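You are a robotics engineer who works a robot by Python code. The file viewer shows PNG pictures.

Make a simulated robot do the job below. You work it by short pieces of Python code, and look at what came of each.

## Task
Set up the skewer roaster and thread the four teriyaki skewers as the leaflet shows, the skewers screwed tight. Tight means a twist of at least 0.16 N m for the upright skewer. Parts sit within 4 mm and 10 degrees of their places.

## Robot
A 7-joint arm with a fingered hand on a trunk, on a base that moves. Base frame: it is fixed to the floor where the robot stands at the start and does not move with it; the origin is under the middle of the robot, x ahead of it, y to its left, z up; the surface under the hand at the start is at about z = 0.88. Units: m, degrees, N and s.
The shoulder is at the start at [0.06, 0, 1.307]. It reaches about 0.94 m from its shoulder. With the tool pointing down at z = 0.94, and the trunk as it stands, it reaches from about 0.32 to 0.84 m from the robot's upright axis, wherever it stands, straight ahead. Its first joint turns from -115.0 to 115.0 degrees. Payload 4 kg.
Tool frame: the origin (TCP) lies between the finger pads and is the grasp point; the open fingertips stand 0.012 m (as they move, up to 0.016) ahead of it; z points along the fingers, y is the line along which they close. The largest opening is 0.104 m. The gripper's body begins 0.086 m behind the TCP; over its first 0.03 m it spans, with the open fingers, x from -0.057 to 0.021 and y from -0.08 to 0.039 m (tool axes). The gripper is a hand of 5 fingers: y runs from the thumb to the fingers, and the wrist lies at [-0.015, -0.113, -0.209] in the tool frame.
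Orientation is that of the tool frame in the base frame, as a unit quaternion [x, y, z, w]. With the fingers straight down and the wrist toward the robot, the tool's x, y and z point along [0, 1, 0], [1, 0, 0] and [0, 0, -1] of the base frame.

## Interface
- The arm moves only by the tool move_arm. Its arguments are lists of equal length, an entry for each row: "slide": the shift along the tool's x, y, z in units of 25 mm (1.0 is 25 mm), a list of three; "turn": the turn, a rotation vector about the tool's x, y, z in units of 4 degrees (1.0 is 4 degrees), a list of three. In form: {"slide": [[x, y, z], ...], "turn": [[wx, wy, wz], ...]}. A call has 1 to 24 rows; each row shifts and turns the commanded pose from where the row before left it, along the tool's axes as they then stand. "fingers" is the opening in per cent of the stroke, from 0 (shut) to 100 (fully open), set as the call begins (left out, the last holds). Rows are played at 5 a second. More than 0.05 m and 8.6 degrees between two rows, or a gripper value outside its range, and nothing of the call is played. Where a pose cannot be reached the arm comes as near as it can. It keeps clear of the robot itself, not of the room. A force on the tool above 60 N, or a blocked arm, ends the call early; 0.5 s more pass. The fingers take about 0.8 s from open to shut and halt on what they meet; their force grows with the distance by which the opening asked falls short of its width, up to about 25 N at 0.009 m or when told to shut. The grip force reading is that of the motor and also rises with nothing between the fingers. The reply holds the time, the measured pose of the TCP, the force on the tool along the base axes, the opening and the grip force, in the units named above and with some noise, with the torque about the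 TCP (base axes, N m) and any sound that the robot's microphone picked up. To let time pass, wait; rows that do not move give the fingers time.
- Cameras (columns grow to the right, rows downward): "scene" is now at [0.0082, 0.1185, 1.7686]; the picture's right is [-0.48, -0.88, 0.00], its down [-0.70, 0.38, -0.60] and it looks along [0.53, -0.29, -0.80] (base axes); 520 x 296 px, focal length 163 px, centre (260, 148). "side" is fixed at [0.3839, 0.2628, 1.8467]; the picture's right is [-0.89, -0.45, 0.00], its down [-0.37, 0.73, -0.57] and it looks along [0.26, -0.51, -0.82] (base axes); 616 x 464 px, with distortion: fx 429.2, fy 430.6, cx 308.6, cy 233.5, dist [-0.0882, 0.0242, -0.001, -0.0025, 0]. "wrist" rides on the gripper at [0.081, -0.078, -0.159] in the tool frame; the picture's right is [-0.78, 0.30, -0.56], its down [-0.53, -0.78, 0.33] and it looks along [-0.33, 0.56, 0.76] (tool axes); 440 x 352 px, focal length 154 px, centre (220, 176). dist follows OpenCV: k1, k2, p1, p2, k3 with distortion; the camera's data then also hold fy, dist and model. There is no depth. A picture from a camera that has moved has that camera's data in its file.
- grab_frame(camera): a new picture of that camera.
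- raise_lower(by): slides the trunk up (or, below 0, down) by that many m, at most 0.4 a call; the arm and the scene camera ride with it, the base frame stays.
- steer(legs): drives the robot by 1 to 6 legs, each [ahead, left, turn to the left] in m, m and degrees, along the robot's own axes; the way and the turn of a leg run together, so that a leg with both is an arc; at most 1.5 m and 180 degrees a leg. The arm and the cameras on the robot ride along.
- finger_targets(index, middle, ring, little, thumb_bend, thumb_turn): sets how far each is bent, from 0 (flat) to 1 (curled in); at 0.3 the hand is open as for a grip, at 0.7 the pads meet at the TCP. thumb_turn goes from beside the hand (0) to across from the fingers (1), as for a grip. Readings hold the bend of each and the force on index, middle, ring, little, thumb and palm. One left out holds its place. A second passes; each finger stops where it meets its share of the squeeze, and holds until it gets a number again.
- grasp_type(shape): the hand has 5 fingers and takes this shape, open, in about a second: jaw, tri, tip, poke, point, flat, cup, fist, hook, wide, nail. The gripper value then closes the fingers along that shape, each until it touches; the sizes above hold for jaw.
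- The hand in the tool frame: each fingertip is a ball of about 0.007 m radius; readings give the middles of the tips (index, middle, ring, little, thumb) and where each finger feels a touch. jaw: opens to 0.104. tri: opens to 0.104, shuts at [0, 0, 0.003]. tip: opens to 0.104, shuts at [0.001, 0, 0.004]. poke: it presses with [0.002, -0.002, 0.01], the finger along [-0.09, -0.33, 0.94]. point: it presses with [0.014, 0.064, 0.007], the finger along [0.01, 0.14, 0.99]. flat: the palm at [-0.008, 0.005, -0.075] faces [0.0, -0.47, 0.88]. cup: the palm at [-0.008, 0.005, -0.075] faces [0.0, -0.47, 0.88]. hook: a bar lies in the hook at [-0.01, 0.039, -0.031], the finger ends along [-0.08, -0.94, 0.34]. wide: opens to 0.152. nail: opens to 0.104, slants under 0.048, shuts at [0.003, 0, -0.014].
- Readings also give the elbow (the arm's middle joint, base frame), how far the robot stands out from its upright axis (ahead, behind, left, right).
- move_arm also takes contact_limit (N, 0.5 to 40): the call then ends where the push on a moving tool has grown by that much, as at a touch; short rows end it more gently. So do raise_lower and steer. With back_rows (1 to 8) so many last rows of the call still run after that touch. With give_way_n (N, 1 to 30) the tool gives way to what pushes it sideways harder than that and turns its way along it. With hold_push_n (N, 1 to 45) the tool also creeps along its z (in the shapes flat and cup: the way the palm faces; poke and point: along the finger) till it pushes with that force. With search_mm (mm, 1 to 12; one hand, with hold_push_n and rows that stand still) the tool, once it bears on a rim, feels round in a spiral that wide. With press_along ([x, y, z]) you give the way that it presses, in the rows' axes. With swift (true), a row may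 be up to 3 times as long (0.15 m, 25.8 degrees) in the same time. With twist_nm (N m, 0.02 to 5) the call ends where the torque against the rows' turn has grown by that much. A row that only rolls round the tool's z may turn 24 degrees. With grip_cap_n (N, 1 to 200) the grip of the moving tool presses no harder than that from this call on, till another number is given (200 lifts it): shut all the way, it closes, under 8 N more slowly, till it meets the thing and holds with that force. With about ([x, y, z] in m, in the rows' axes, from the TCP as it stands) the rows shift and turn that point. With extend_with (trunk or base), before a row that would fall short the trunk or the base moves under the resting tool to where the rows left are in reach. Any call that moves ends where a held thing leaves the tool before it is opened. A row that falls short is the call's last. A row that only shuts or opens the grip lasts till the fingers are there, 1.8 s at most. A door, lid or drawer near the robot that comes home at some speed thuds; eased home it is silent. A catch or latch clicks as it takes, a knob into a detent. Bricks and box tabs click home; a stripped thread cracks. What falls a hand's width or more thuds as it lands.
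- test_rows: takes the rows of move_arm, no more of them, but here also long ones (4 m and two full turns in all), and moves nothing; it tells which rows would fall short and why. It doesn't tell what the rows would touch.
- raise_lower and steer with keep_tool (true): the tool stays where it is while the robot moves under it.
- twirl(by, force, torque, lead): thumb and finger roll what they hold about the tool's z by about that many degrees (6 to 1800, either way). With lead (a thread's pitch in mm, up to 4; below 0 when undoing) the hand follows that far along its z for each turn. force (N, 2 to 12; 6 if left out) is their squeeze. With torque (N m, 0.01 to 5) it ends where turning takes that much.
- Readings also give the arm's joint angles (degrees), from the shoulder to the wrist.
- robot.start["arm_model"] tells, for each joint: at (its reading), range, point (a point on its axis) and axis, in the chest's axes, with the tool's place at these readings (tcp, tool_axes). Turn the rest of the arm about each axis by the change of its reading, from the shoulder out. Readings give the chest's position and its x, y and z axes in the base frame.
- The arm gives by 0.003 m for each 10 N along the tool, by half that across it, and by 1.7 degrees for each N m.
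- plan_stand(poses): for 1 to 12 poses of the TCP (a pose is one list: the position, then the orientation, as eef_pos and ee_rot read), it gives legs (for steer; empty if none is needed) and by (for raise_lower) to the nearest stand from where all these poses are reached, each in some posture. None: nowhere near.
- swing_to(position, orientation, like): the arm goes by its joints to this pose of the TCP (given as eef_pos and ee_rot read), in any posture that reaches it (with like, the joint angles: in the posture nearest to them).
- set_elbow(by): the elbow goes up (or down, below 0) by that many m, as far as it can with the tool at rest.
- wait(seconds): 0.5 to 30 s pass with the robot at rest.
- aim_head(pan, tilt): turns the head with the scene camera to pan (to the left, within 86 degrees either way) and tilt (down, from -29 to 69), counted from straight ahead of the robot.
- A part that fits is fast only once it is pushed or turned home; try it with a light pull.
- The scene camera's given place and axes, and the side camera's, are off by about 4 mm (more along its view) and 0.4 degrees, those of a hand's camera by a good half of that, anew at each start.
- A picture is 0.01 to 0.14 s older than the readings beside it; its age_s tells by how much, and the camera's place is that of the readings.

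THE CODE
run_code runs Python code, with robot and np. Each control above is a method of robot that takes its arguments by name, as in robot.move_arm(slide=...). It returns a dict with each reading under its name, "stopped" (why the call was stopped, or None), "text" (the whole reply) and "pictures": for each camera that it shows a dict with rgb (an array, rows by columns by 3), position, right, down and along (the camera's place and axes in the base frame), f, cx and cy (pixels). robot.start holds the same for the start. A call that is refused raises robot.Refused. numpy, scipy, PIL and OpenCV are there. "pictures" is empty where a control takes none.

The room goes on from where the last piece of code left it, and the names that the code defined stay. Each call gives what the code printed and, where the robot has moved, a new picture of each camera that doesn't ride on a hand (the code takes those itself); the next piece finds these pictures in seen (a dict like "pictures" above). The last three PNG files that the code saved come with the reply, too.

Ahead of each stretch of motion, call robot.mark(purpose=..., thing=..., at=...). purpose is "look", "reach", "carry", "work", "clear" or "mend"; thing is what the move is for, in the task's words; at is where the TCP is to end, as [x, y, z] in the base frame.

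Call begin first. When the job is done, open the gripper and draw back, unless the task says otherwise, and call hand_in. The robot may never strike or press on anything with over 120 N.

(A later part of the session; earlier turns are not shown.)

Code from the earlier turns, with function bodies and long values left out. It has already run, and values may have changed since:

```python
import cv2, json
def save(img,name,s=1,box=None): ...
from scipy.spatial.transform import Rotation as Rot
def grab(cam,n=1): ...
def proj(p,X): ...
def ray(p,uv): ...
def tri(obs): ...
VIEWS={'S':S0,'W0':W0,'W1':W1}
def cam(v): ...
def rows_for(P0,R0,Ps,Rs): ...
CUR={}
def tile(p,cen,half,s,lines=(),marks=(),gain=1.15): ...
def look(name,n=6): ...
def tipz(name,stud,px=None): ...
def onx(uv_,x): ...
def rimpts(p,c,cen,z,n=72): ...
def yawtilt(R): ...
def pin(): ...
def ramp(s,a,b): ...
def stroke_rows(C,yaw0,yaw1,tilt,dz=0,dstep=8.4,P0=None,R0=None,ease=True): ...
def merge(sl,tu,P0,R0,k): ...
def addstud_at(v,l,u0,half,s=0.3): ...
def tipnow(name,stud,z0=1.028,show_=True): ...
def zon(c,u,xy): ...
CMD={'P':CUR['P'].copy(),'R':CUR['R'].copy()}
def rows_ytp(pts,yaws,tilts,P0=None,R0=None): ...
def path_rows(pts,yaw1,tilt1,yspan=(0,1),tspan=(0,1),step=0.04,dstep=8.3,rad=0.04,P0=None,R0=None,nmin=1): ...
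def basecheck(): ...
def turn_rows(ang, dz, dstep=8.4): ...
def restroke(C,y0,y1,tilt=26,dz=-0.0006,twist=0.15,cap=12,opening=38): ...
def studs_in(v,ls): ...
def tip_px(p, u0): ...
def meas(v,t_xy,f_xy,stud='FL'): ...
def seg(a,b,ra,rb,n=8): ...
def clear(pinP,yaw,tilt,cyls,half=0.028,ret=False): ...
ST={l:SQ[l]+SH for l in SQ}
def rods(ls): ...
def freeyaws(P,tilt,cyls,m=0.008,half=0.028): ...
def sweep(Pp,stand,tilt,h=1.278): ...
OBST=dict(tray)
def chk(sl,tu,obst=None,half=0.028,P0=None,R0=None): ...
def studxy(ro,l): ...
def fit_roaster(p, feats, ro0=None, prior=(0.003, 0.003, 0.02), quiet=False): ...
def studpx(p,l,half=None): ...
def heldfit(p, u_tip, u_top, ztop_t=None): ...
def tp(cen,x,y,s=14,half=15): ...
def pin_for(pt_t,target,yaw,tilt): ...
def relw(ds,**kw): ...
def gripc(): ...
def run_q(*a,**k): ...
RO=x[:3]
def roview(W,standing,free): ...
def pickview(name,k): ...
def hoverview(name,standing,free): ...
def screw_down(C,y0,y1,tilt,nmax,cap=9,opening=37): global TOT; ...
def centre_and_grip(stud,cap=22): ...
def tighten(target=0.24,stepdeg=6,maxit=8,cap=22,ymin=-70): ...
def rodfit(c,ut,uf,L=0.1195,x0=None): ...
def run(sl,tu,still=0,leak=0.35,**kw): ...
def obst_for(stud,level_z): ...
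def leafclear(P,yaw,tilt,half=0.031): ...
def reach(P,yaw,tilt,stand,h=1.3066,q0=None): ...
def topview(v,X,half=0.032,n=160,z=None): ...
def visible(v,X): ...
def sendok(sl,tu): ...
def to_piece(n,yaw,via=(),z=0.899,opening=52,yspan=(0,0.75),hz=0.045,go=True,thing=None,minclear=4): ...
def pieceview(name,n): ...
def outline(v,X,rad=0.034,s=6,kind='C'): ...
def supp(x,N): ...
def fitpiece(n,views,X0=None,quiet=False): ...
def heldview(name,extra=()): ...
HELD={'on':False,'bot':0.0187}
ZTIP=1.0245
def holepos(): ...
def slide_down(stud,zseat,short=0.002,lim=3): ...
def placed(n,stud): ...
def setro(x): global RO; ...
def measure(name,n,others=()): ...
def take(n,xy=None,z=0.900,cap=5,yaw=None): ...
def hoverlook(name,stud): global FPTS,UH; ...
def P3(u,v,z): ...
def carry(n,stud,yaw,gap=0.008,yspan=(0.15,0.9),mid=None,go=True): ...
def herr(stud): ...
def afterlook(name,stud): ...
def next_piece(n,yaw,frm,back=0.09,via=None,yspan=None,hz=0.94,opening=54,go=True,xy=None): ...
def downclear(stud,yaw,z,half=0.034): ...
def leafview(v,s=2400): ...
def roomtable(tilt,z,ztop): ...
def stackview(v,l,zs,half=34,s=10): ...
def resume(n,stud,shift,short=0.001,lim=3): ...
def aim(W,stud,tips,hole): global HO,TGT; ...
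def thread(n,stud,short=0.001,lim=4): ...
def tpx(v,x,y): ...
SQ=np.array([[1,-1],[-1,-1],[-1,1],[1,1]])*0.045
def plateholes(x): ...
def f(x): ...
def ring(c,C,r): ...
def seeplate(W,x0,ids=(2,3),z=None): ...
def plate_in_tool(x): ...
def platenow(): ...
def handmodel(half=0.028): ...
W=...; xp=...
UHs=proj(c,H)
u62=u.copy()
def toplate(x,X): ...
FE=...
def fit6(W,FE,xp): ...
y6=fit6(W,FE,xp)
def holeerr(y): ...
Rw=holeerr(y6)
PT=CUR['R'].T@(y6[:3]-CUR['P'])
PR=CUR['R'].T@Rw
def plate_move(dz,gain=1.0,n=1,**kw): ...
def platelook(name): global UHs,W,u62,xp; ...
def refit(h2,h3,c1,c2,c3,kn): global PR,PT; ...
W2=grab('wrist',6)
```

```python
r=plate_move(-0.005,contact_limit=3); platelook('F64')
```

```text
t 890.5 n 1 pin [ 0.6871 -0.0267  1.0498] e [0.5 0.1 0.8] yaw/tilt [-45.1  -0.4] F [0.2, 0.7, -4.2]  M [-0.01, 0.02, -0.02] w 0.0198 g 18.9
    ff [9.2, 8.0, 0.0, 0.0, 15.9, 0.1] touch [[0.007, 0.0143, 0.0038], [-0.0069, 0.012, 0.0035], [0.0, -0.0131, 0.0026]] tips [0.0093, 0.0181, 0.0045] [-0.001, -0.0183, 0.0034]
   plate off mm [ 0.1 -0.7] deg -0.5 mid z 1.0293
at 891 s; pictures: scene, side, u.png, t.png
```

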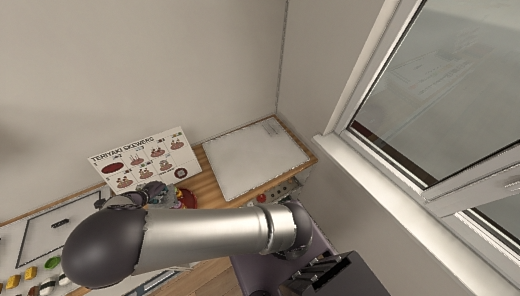

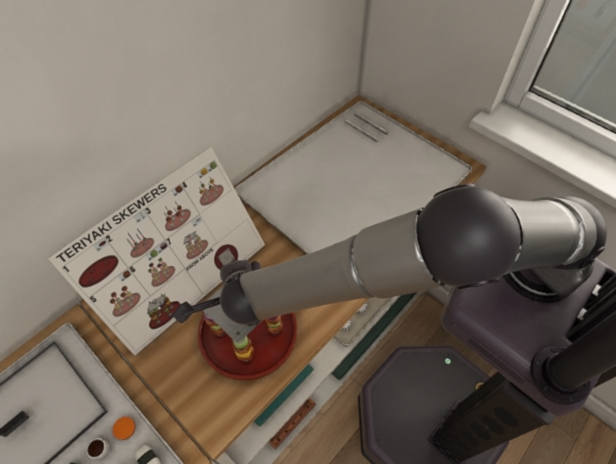

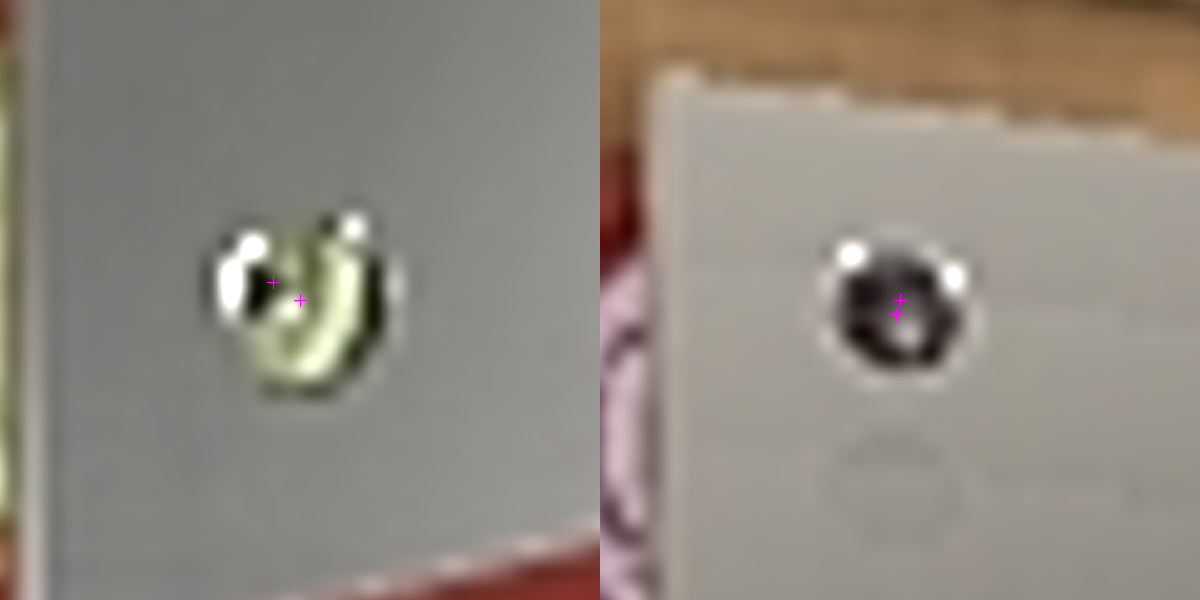

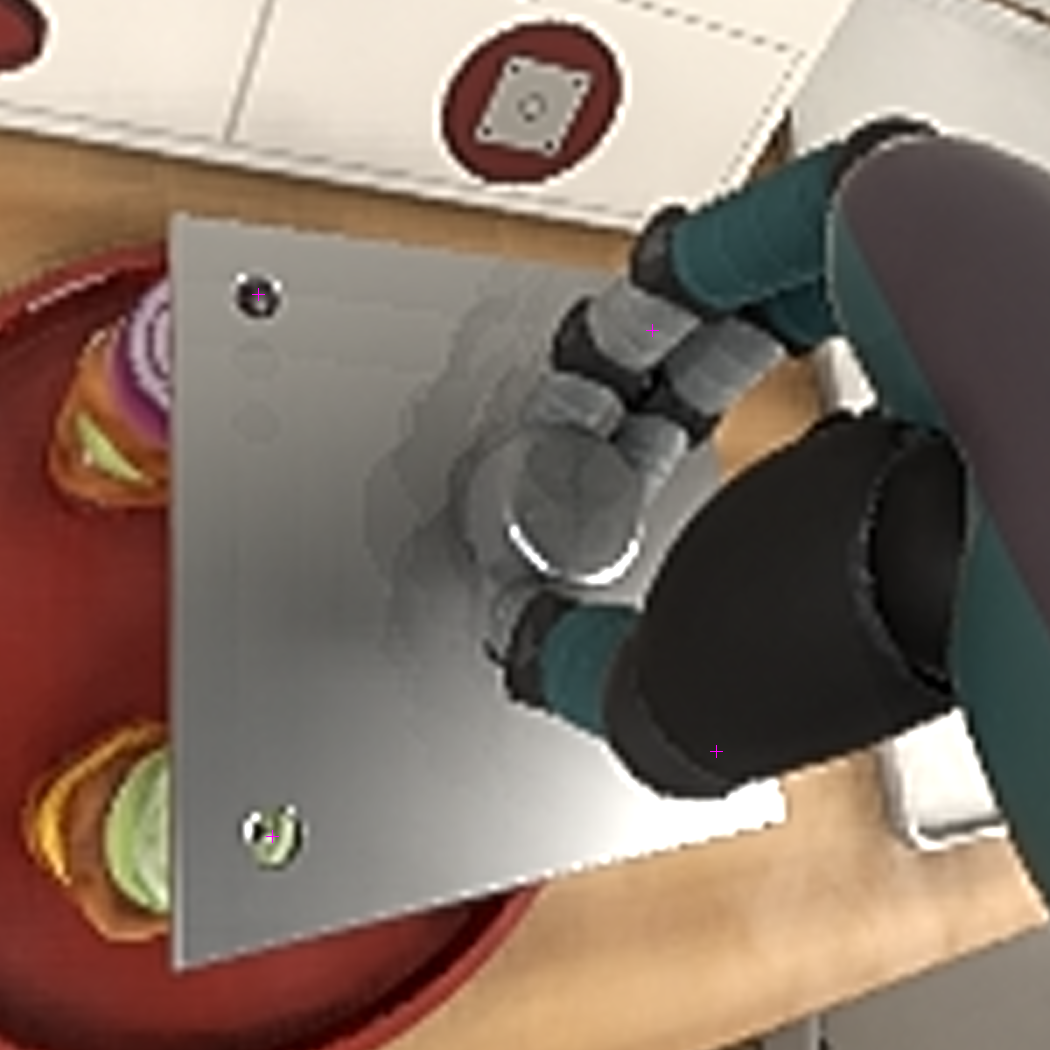

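```python
r=relw([[0,-0.0004,-0.004],[0,0,-0.006],[0,0,-0.008],[0,0,-0.006],[0,0,-0.005]],leak=0,contact_limit=3.5)
xp=platenow(); print('plate mid z',xp[2].round(4),((RO[:2]-xp[:2])*1000).round(1)); platelook('F65')
```

```text
t 892.6 n 5 pin [ 0.6866 -0.027   1.0241] e [-0.   0.2  4.1] yaw/tilt [-45.1  -0.3] F [0.2, 0.0, -1.2]  M [-0.09, -0.08, -0.02] w 0.0197 g 19.1
    ff [9.7, 8.2, 0.0, 0.0, 16.9, 0.0] touch [[0.0076, 0.0143, 0.0045], [-0.007, 0.0118, 0.0034], [0.0003, -0.0142, 0.0037]] tips [0.0091, 0.017, 0.0035] [-0.0007, -0.019, 0.003]
    STOP stopped in row 5: the force on the tool changed by as much as was asked; the commanded pose now lies on the ro
plate mid z 1.0036 [ 0.5 -0.4]
at 893 s; pictures: scene, side, u.png, t.png
```

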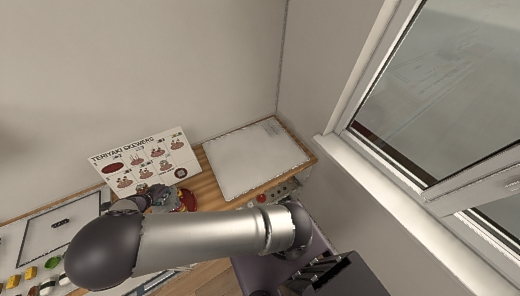

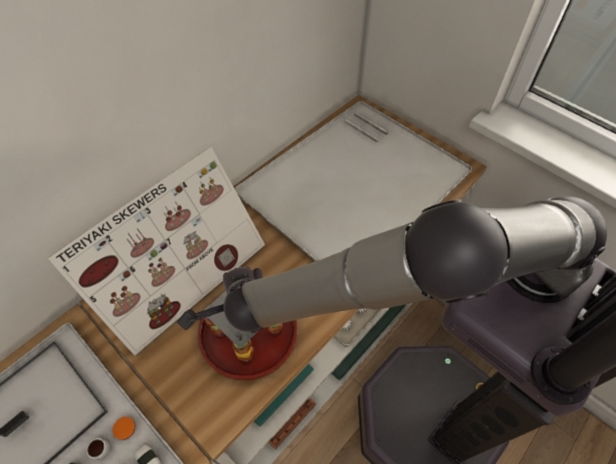

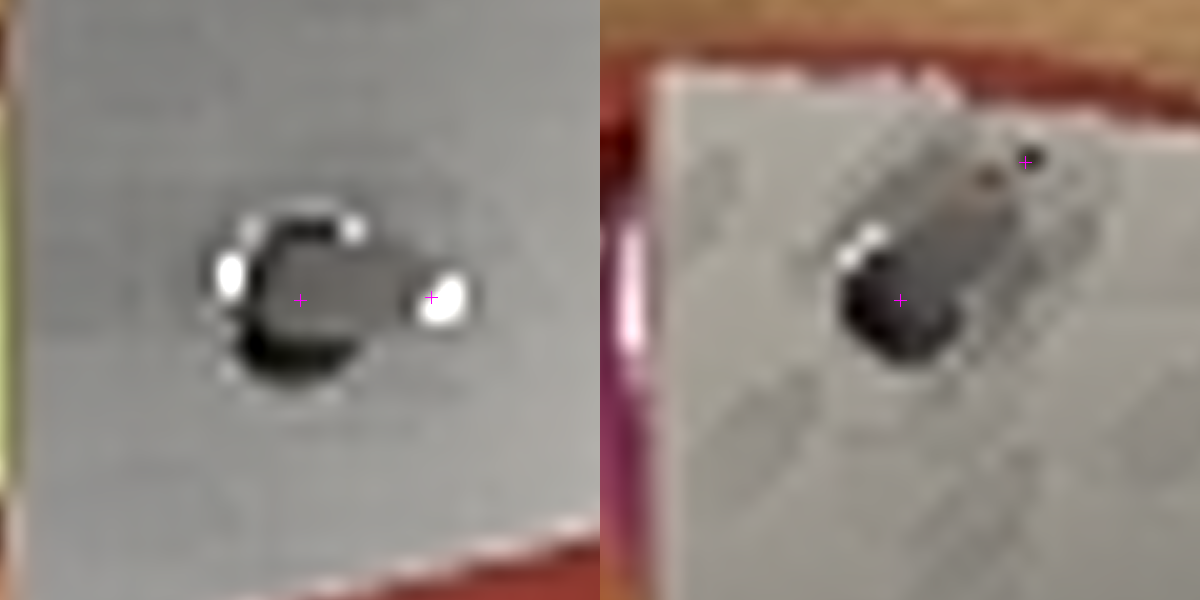

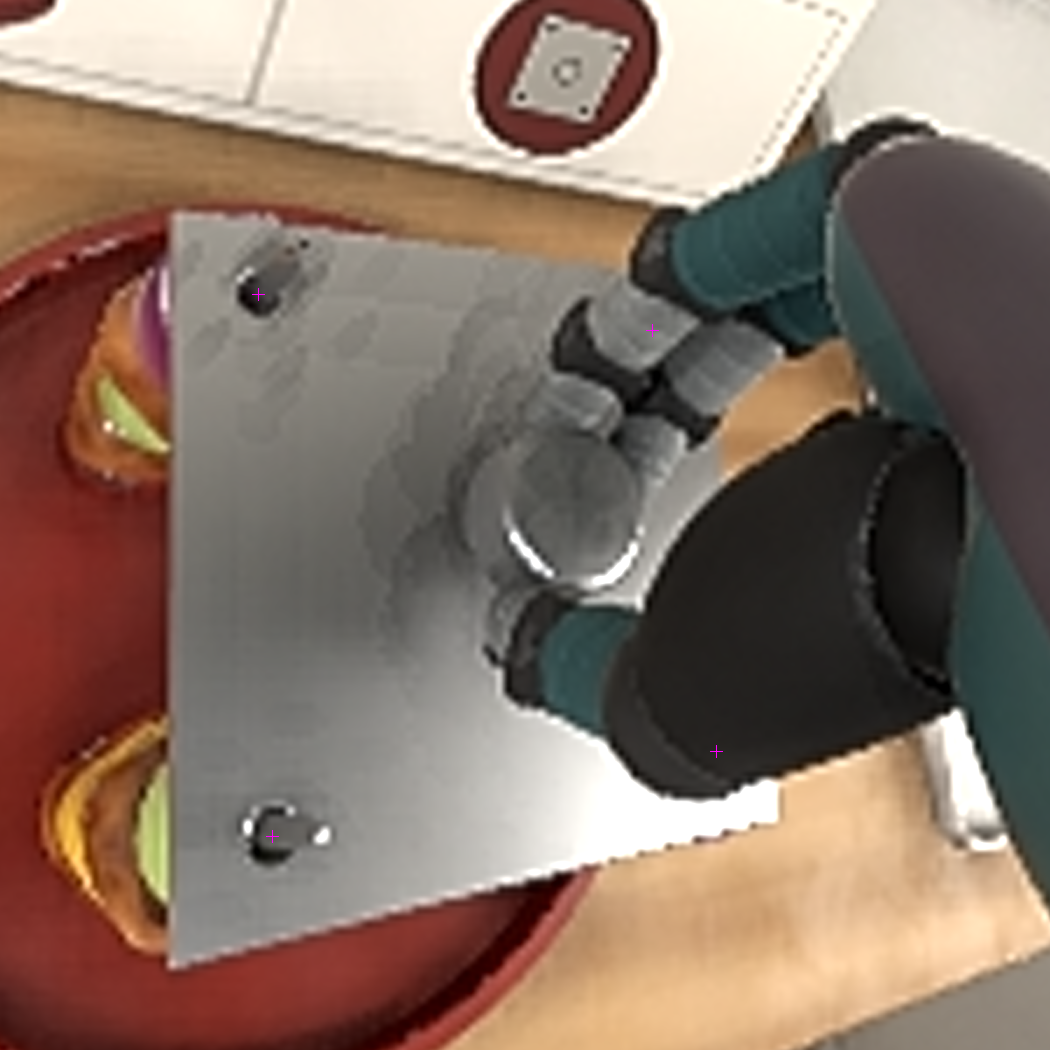

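```python
HELD['plate']=False
robot.mark(purpose='clear',thing='top plate',at=P3(0.57,-0.02,1.10).tolist())
r=run([[0,0,0]],[[0,0,0]],fingers=45,leak=0); look('F66')
OBST['plate']=(RO[0],RO[1],1.006,0.085); OBST['knob']=(RO[0],RO[1],1.032,0.0155)
p0=pin(); sl,tu,Pe,Re=path_rows([p0+[0,0,0.065],P3(0.57,-0.02,1.10)],-5,10,yspan=(0.25,1),tspan=(0.25,1),rad=0.03)
c_=chk(sl,tu,half=0.031)
if sendok(sl,tu) and c_[0][0]>5:
    r=run(sl,tu,leak=0); print(r['joint angles'],r['elbow'])
    W=look('F67'); S=grab('side',6); c=cam(W); cs=cam(S)
    save(cv2.resize(W['rgb'],(1100,880),interpolation=cv2.INTER_CUBIC),'w.png')
    save(np.hstack([tile(W,proj(c,np.r_[RO[:2],0.96])[0],75,6,gain=1.3),tile(S,proj(cs,np.r_[RO[:2],0.96])[0],60,7.5,gain=1.3)]),'t.png')
```

```text
t 894.1 n 1 pin [ 0.6864 -0.0267  1.0243] e [-0.2  0.3  0.2] yaw/tilt [-45.1  -0.4] F [0.4, 0.3, 0.4] [-0.14, -0.46, -0.44] M [-0.02, 0.02, 0.0] w 0.0475 g 0.1
   clear mm [(8.1, 'knob', 0), (13.5, 'plate', 0), (18.3, 'BRf', 0), (18.7, 'BR', 0)]
t 897.4 n 9 pin [ 0.5367 -0.1923  1.0991] e [-0.3  0.  -0.9] yaw/tilt [-5.1 10.1] F [0.2, 0.0, -0.9]  M [-0.03, 0.0, -0.01] w 0.0475 g 0.0
[-79.9, 36.2, -60.8, 141.4, -48.3, -33.8, 79.2] [0.283, -0.0807, 1.5913]
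at 897 s; pictures: scene, side, w.png, t.png
```

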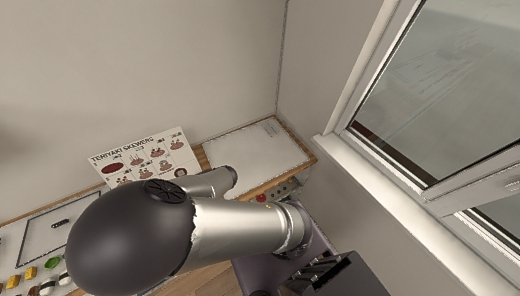

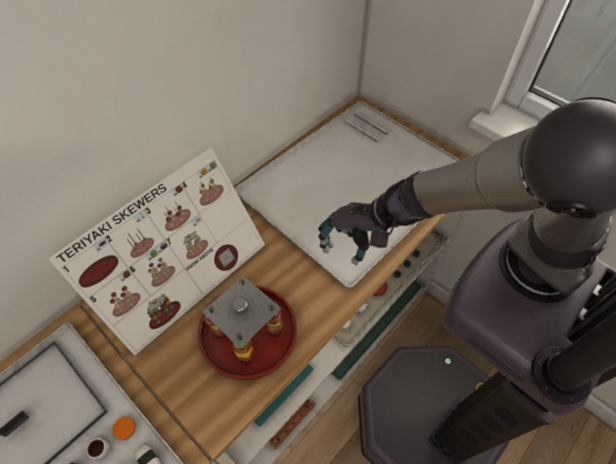

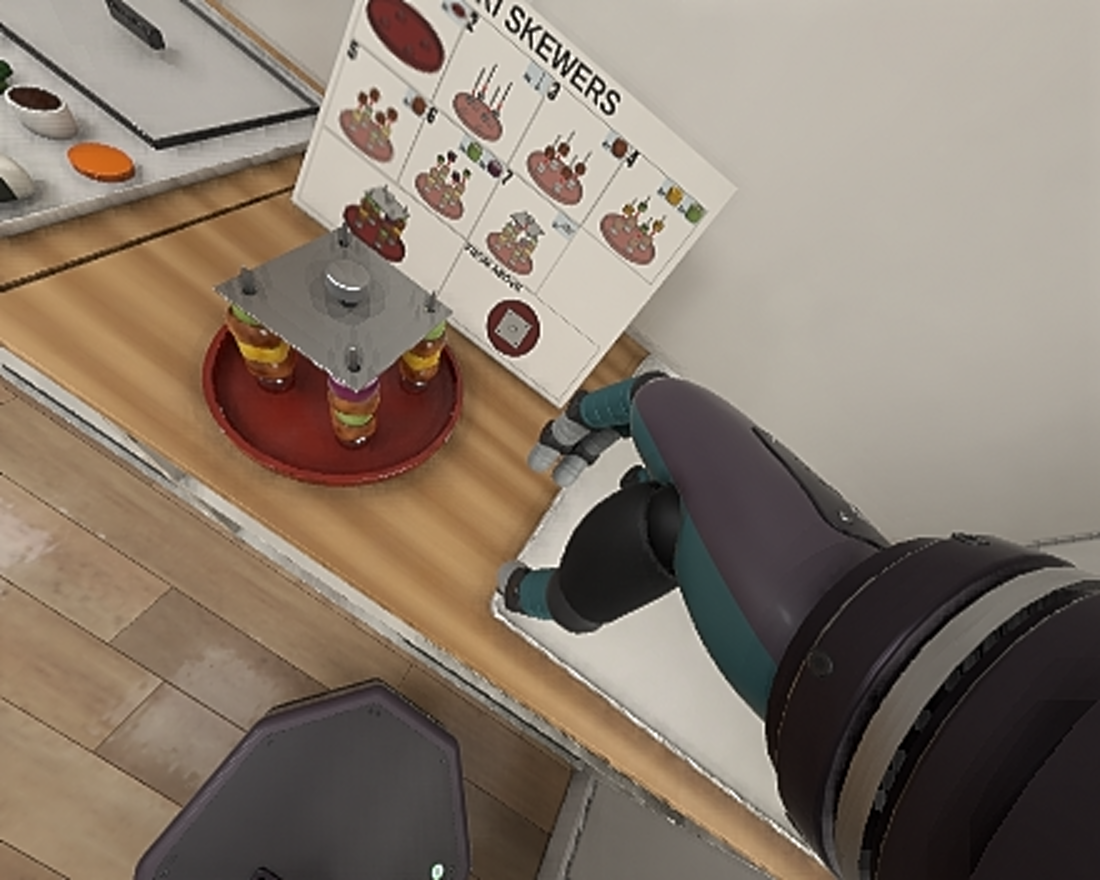

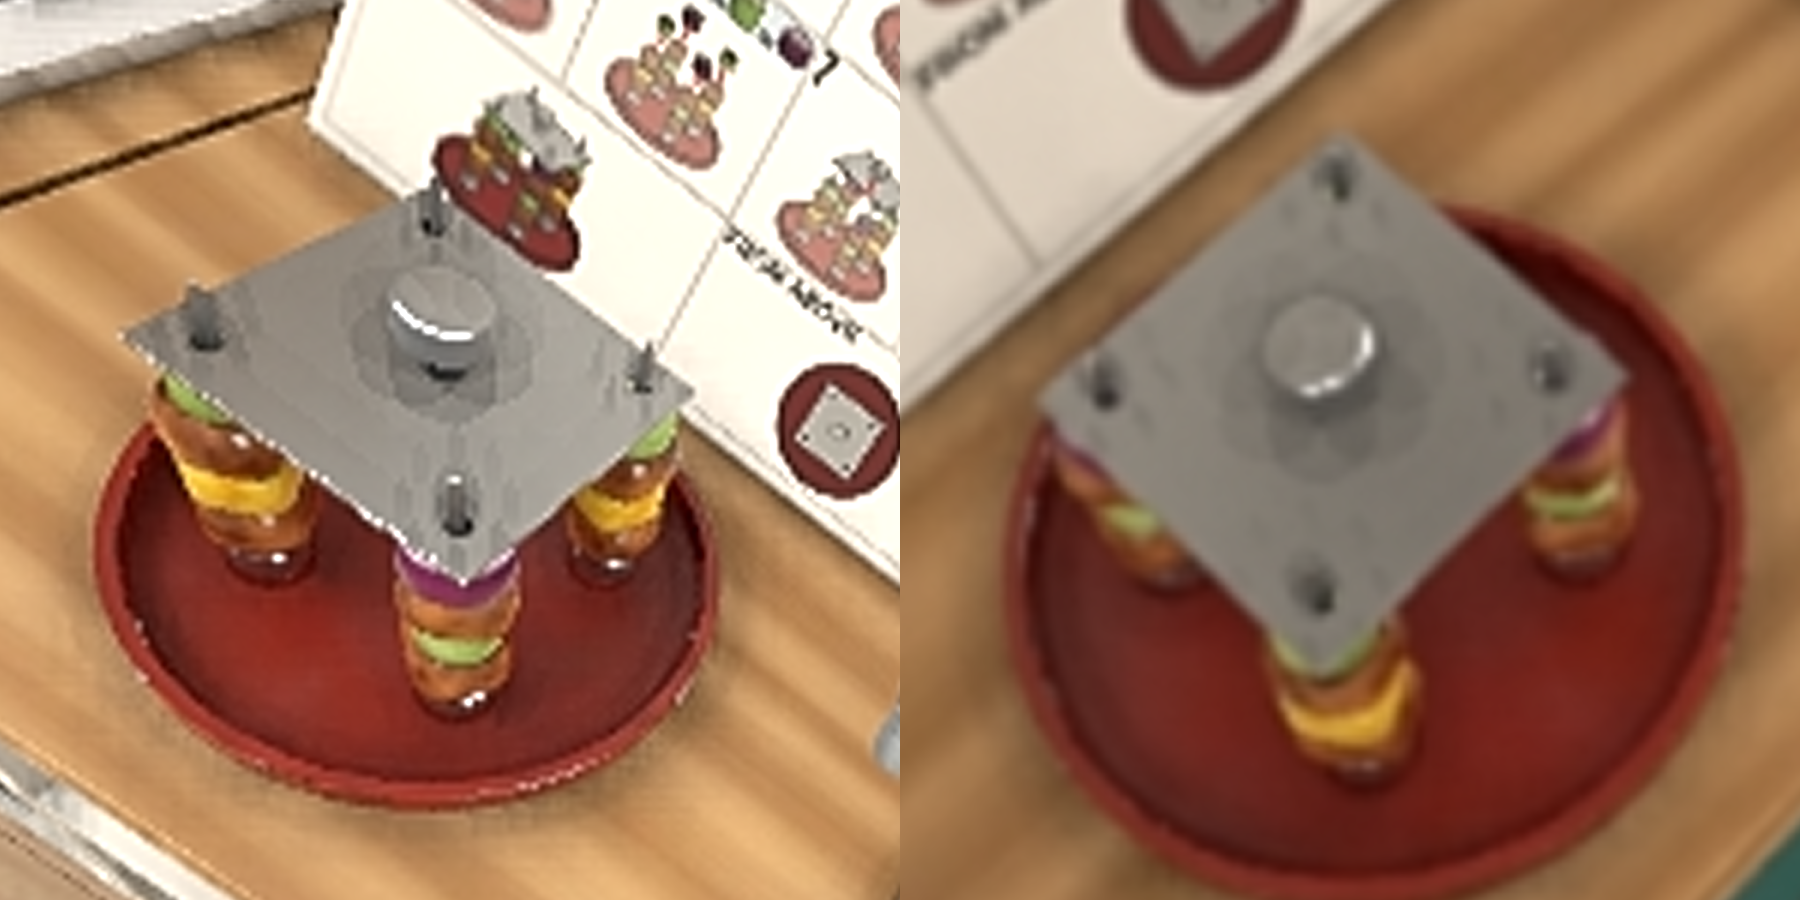

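```python
VIEWS['S3']=S; c=cam('F67'); cs=cam('S3'); uw=proj(c,np.r_[RO[:2],0.96])[0]; us=proj(cs,np.r_[RO[:2],0.96])[0]
cw={'FL':(120,335),'FR':(465,580),'BR':(695,392)}; csd={'FL':(1320,672),'FR':(1630,376),'BR':(1340,130),'BL':(1038,400)}
for l in cw:
    X,res=tri([(c,uw+(np.array(cw[l])-450)/6),(cs,us+(np.array(csd[l])-[1350,450])/7.5)]); print('corner',l,X.round(4),res)
hw={'FL':(205,337),'FR':(457,520),'BR':(641,381),'BL':(432,224)}
for l,p in hw.items():
    d=ray(c,uw+(np.array(p)-450)/6)[0]; o=c['position']; t=((ST[l][:2]-o[:2])@d[:2])/(d[:2]@d[:2]); X=o+t*d; print('hole',l,'z on the rod',X[2].round(4),'miss mm',(np.linalg.norm(X[:2]-ST[l][:2])*1000).round(1))
zs=[0.9075,0.9355,0.9555,0.9835,1.0025]
def stk(v,l,r_):
    c=cam(v); return tile(VIEWS[v],proj(c,np.r_[ST[l][:2],0.955])[0],30,10,lines=[ring(c,np.r_[ST[l][:2],z],rr_) for z,rr_ in r_],gain=1.4)
save(np.hstack([stk('F67','FL',[(0.9355,0.017),(0.9825,0.015)]),stk('F67','FR',[(0.9355,0.015),(0.9825,0.016)]),stk('F67','BR',[(0.9355,0.017),(0.9825,0.015)])]),'u.png')
s0=robot.start['pictures']['side']['rgb']; save(np.hstack([s0,S['rgb']]),'w.png',1.5)
```

```text
corner FL [0.6459 0.0472 1.0044] [0.0005, 0.0005]
corner FR [ 0.6135 -0.067   1.0057] [0.0006, 0.0006]
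corner BR [ 0.7289 -0.0988  1.0032] [0.0005, 0.0005]
hole FL z on the rod 1.0054 miss mm 1.4
hole FR z on the rod 1.0068 miss mm 0.7
hole BR z on the rod 1.0064 miss mm 1.3
hole BL z on the rod 1.0051 miss mm 2.2
at 897 s; pictures: u.png, w.png
```

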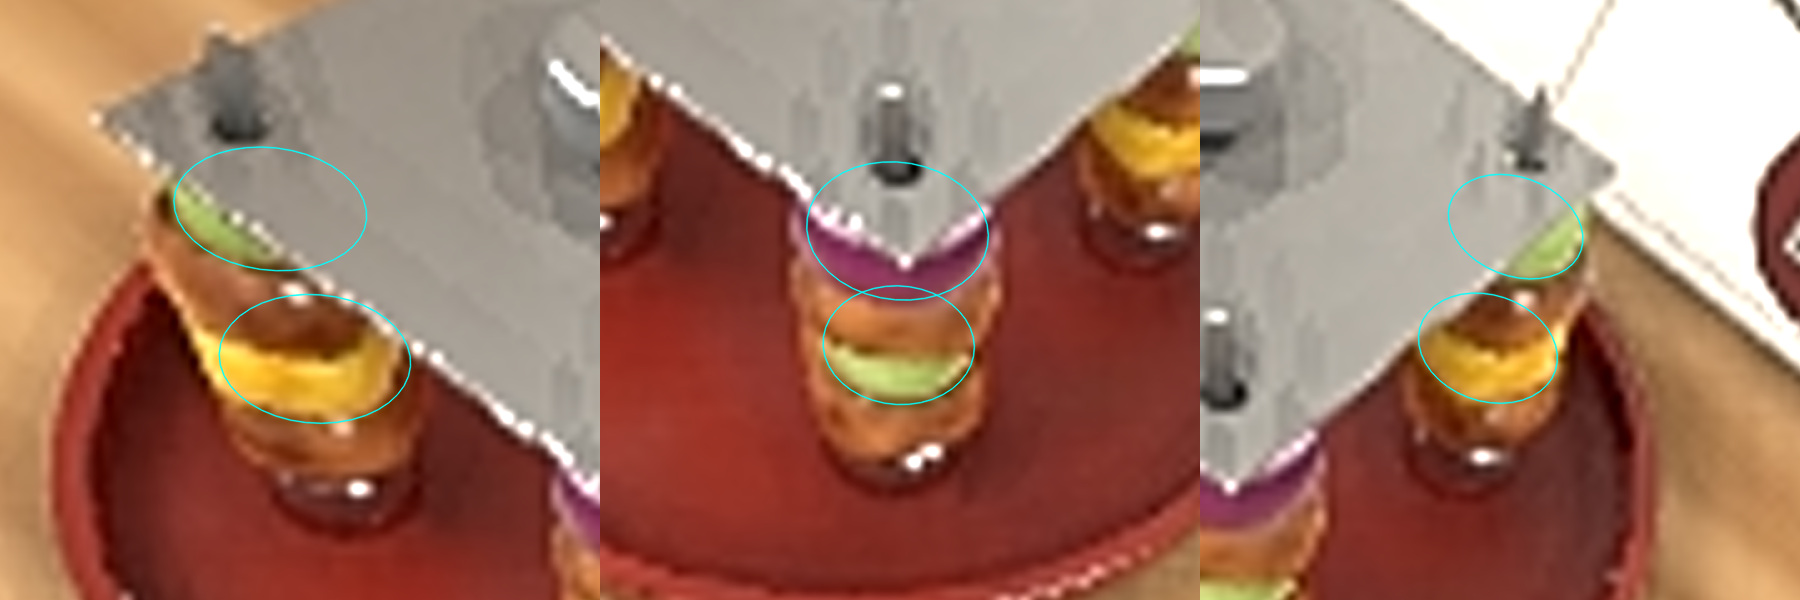

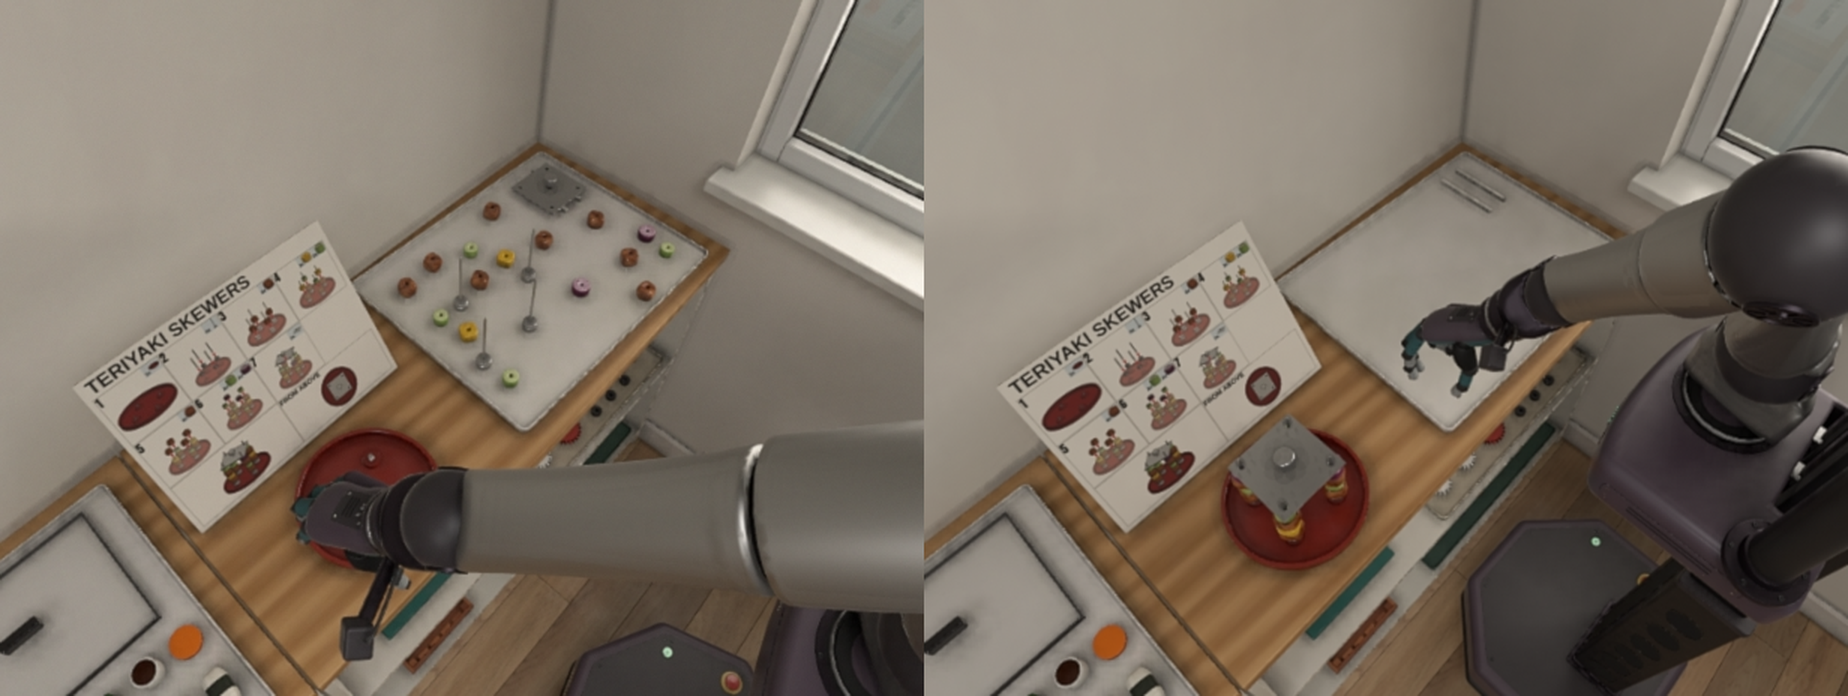

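Request:
hand_in()

```text
Handed in.
```

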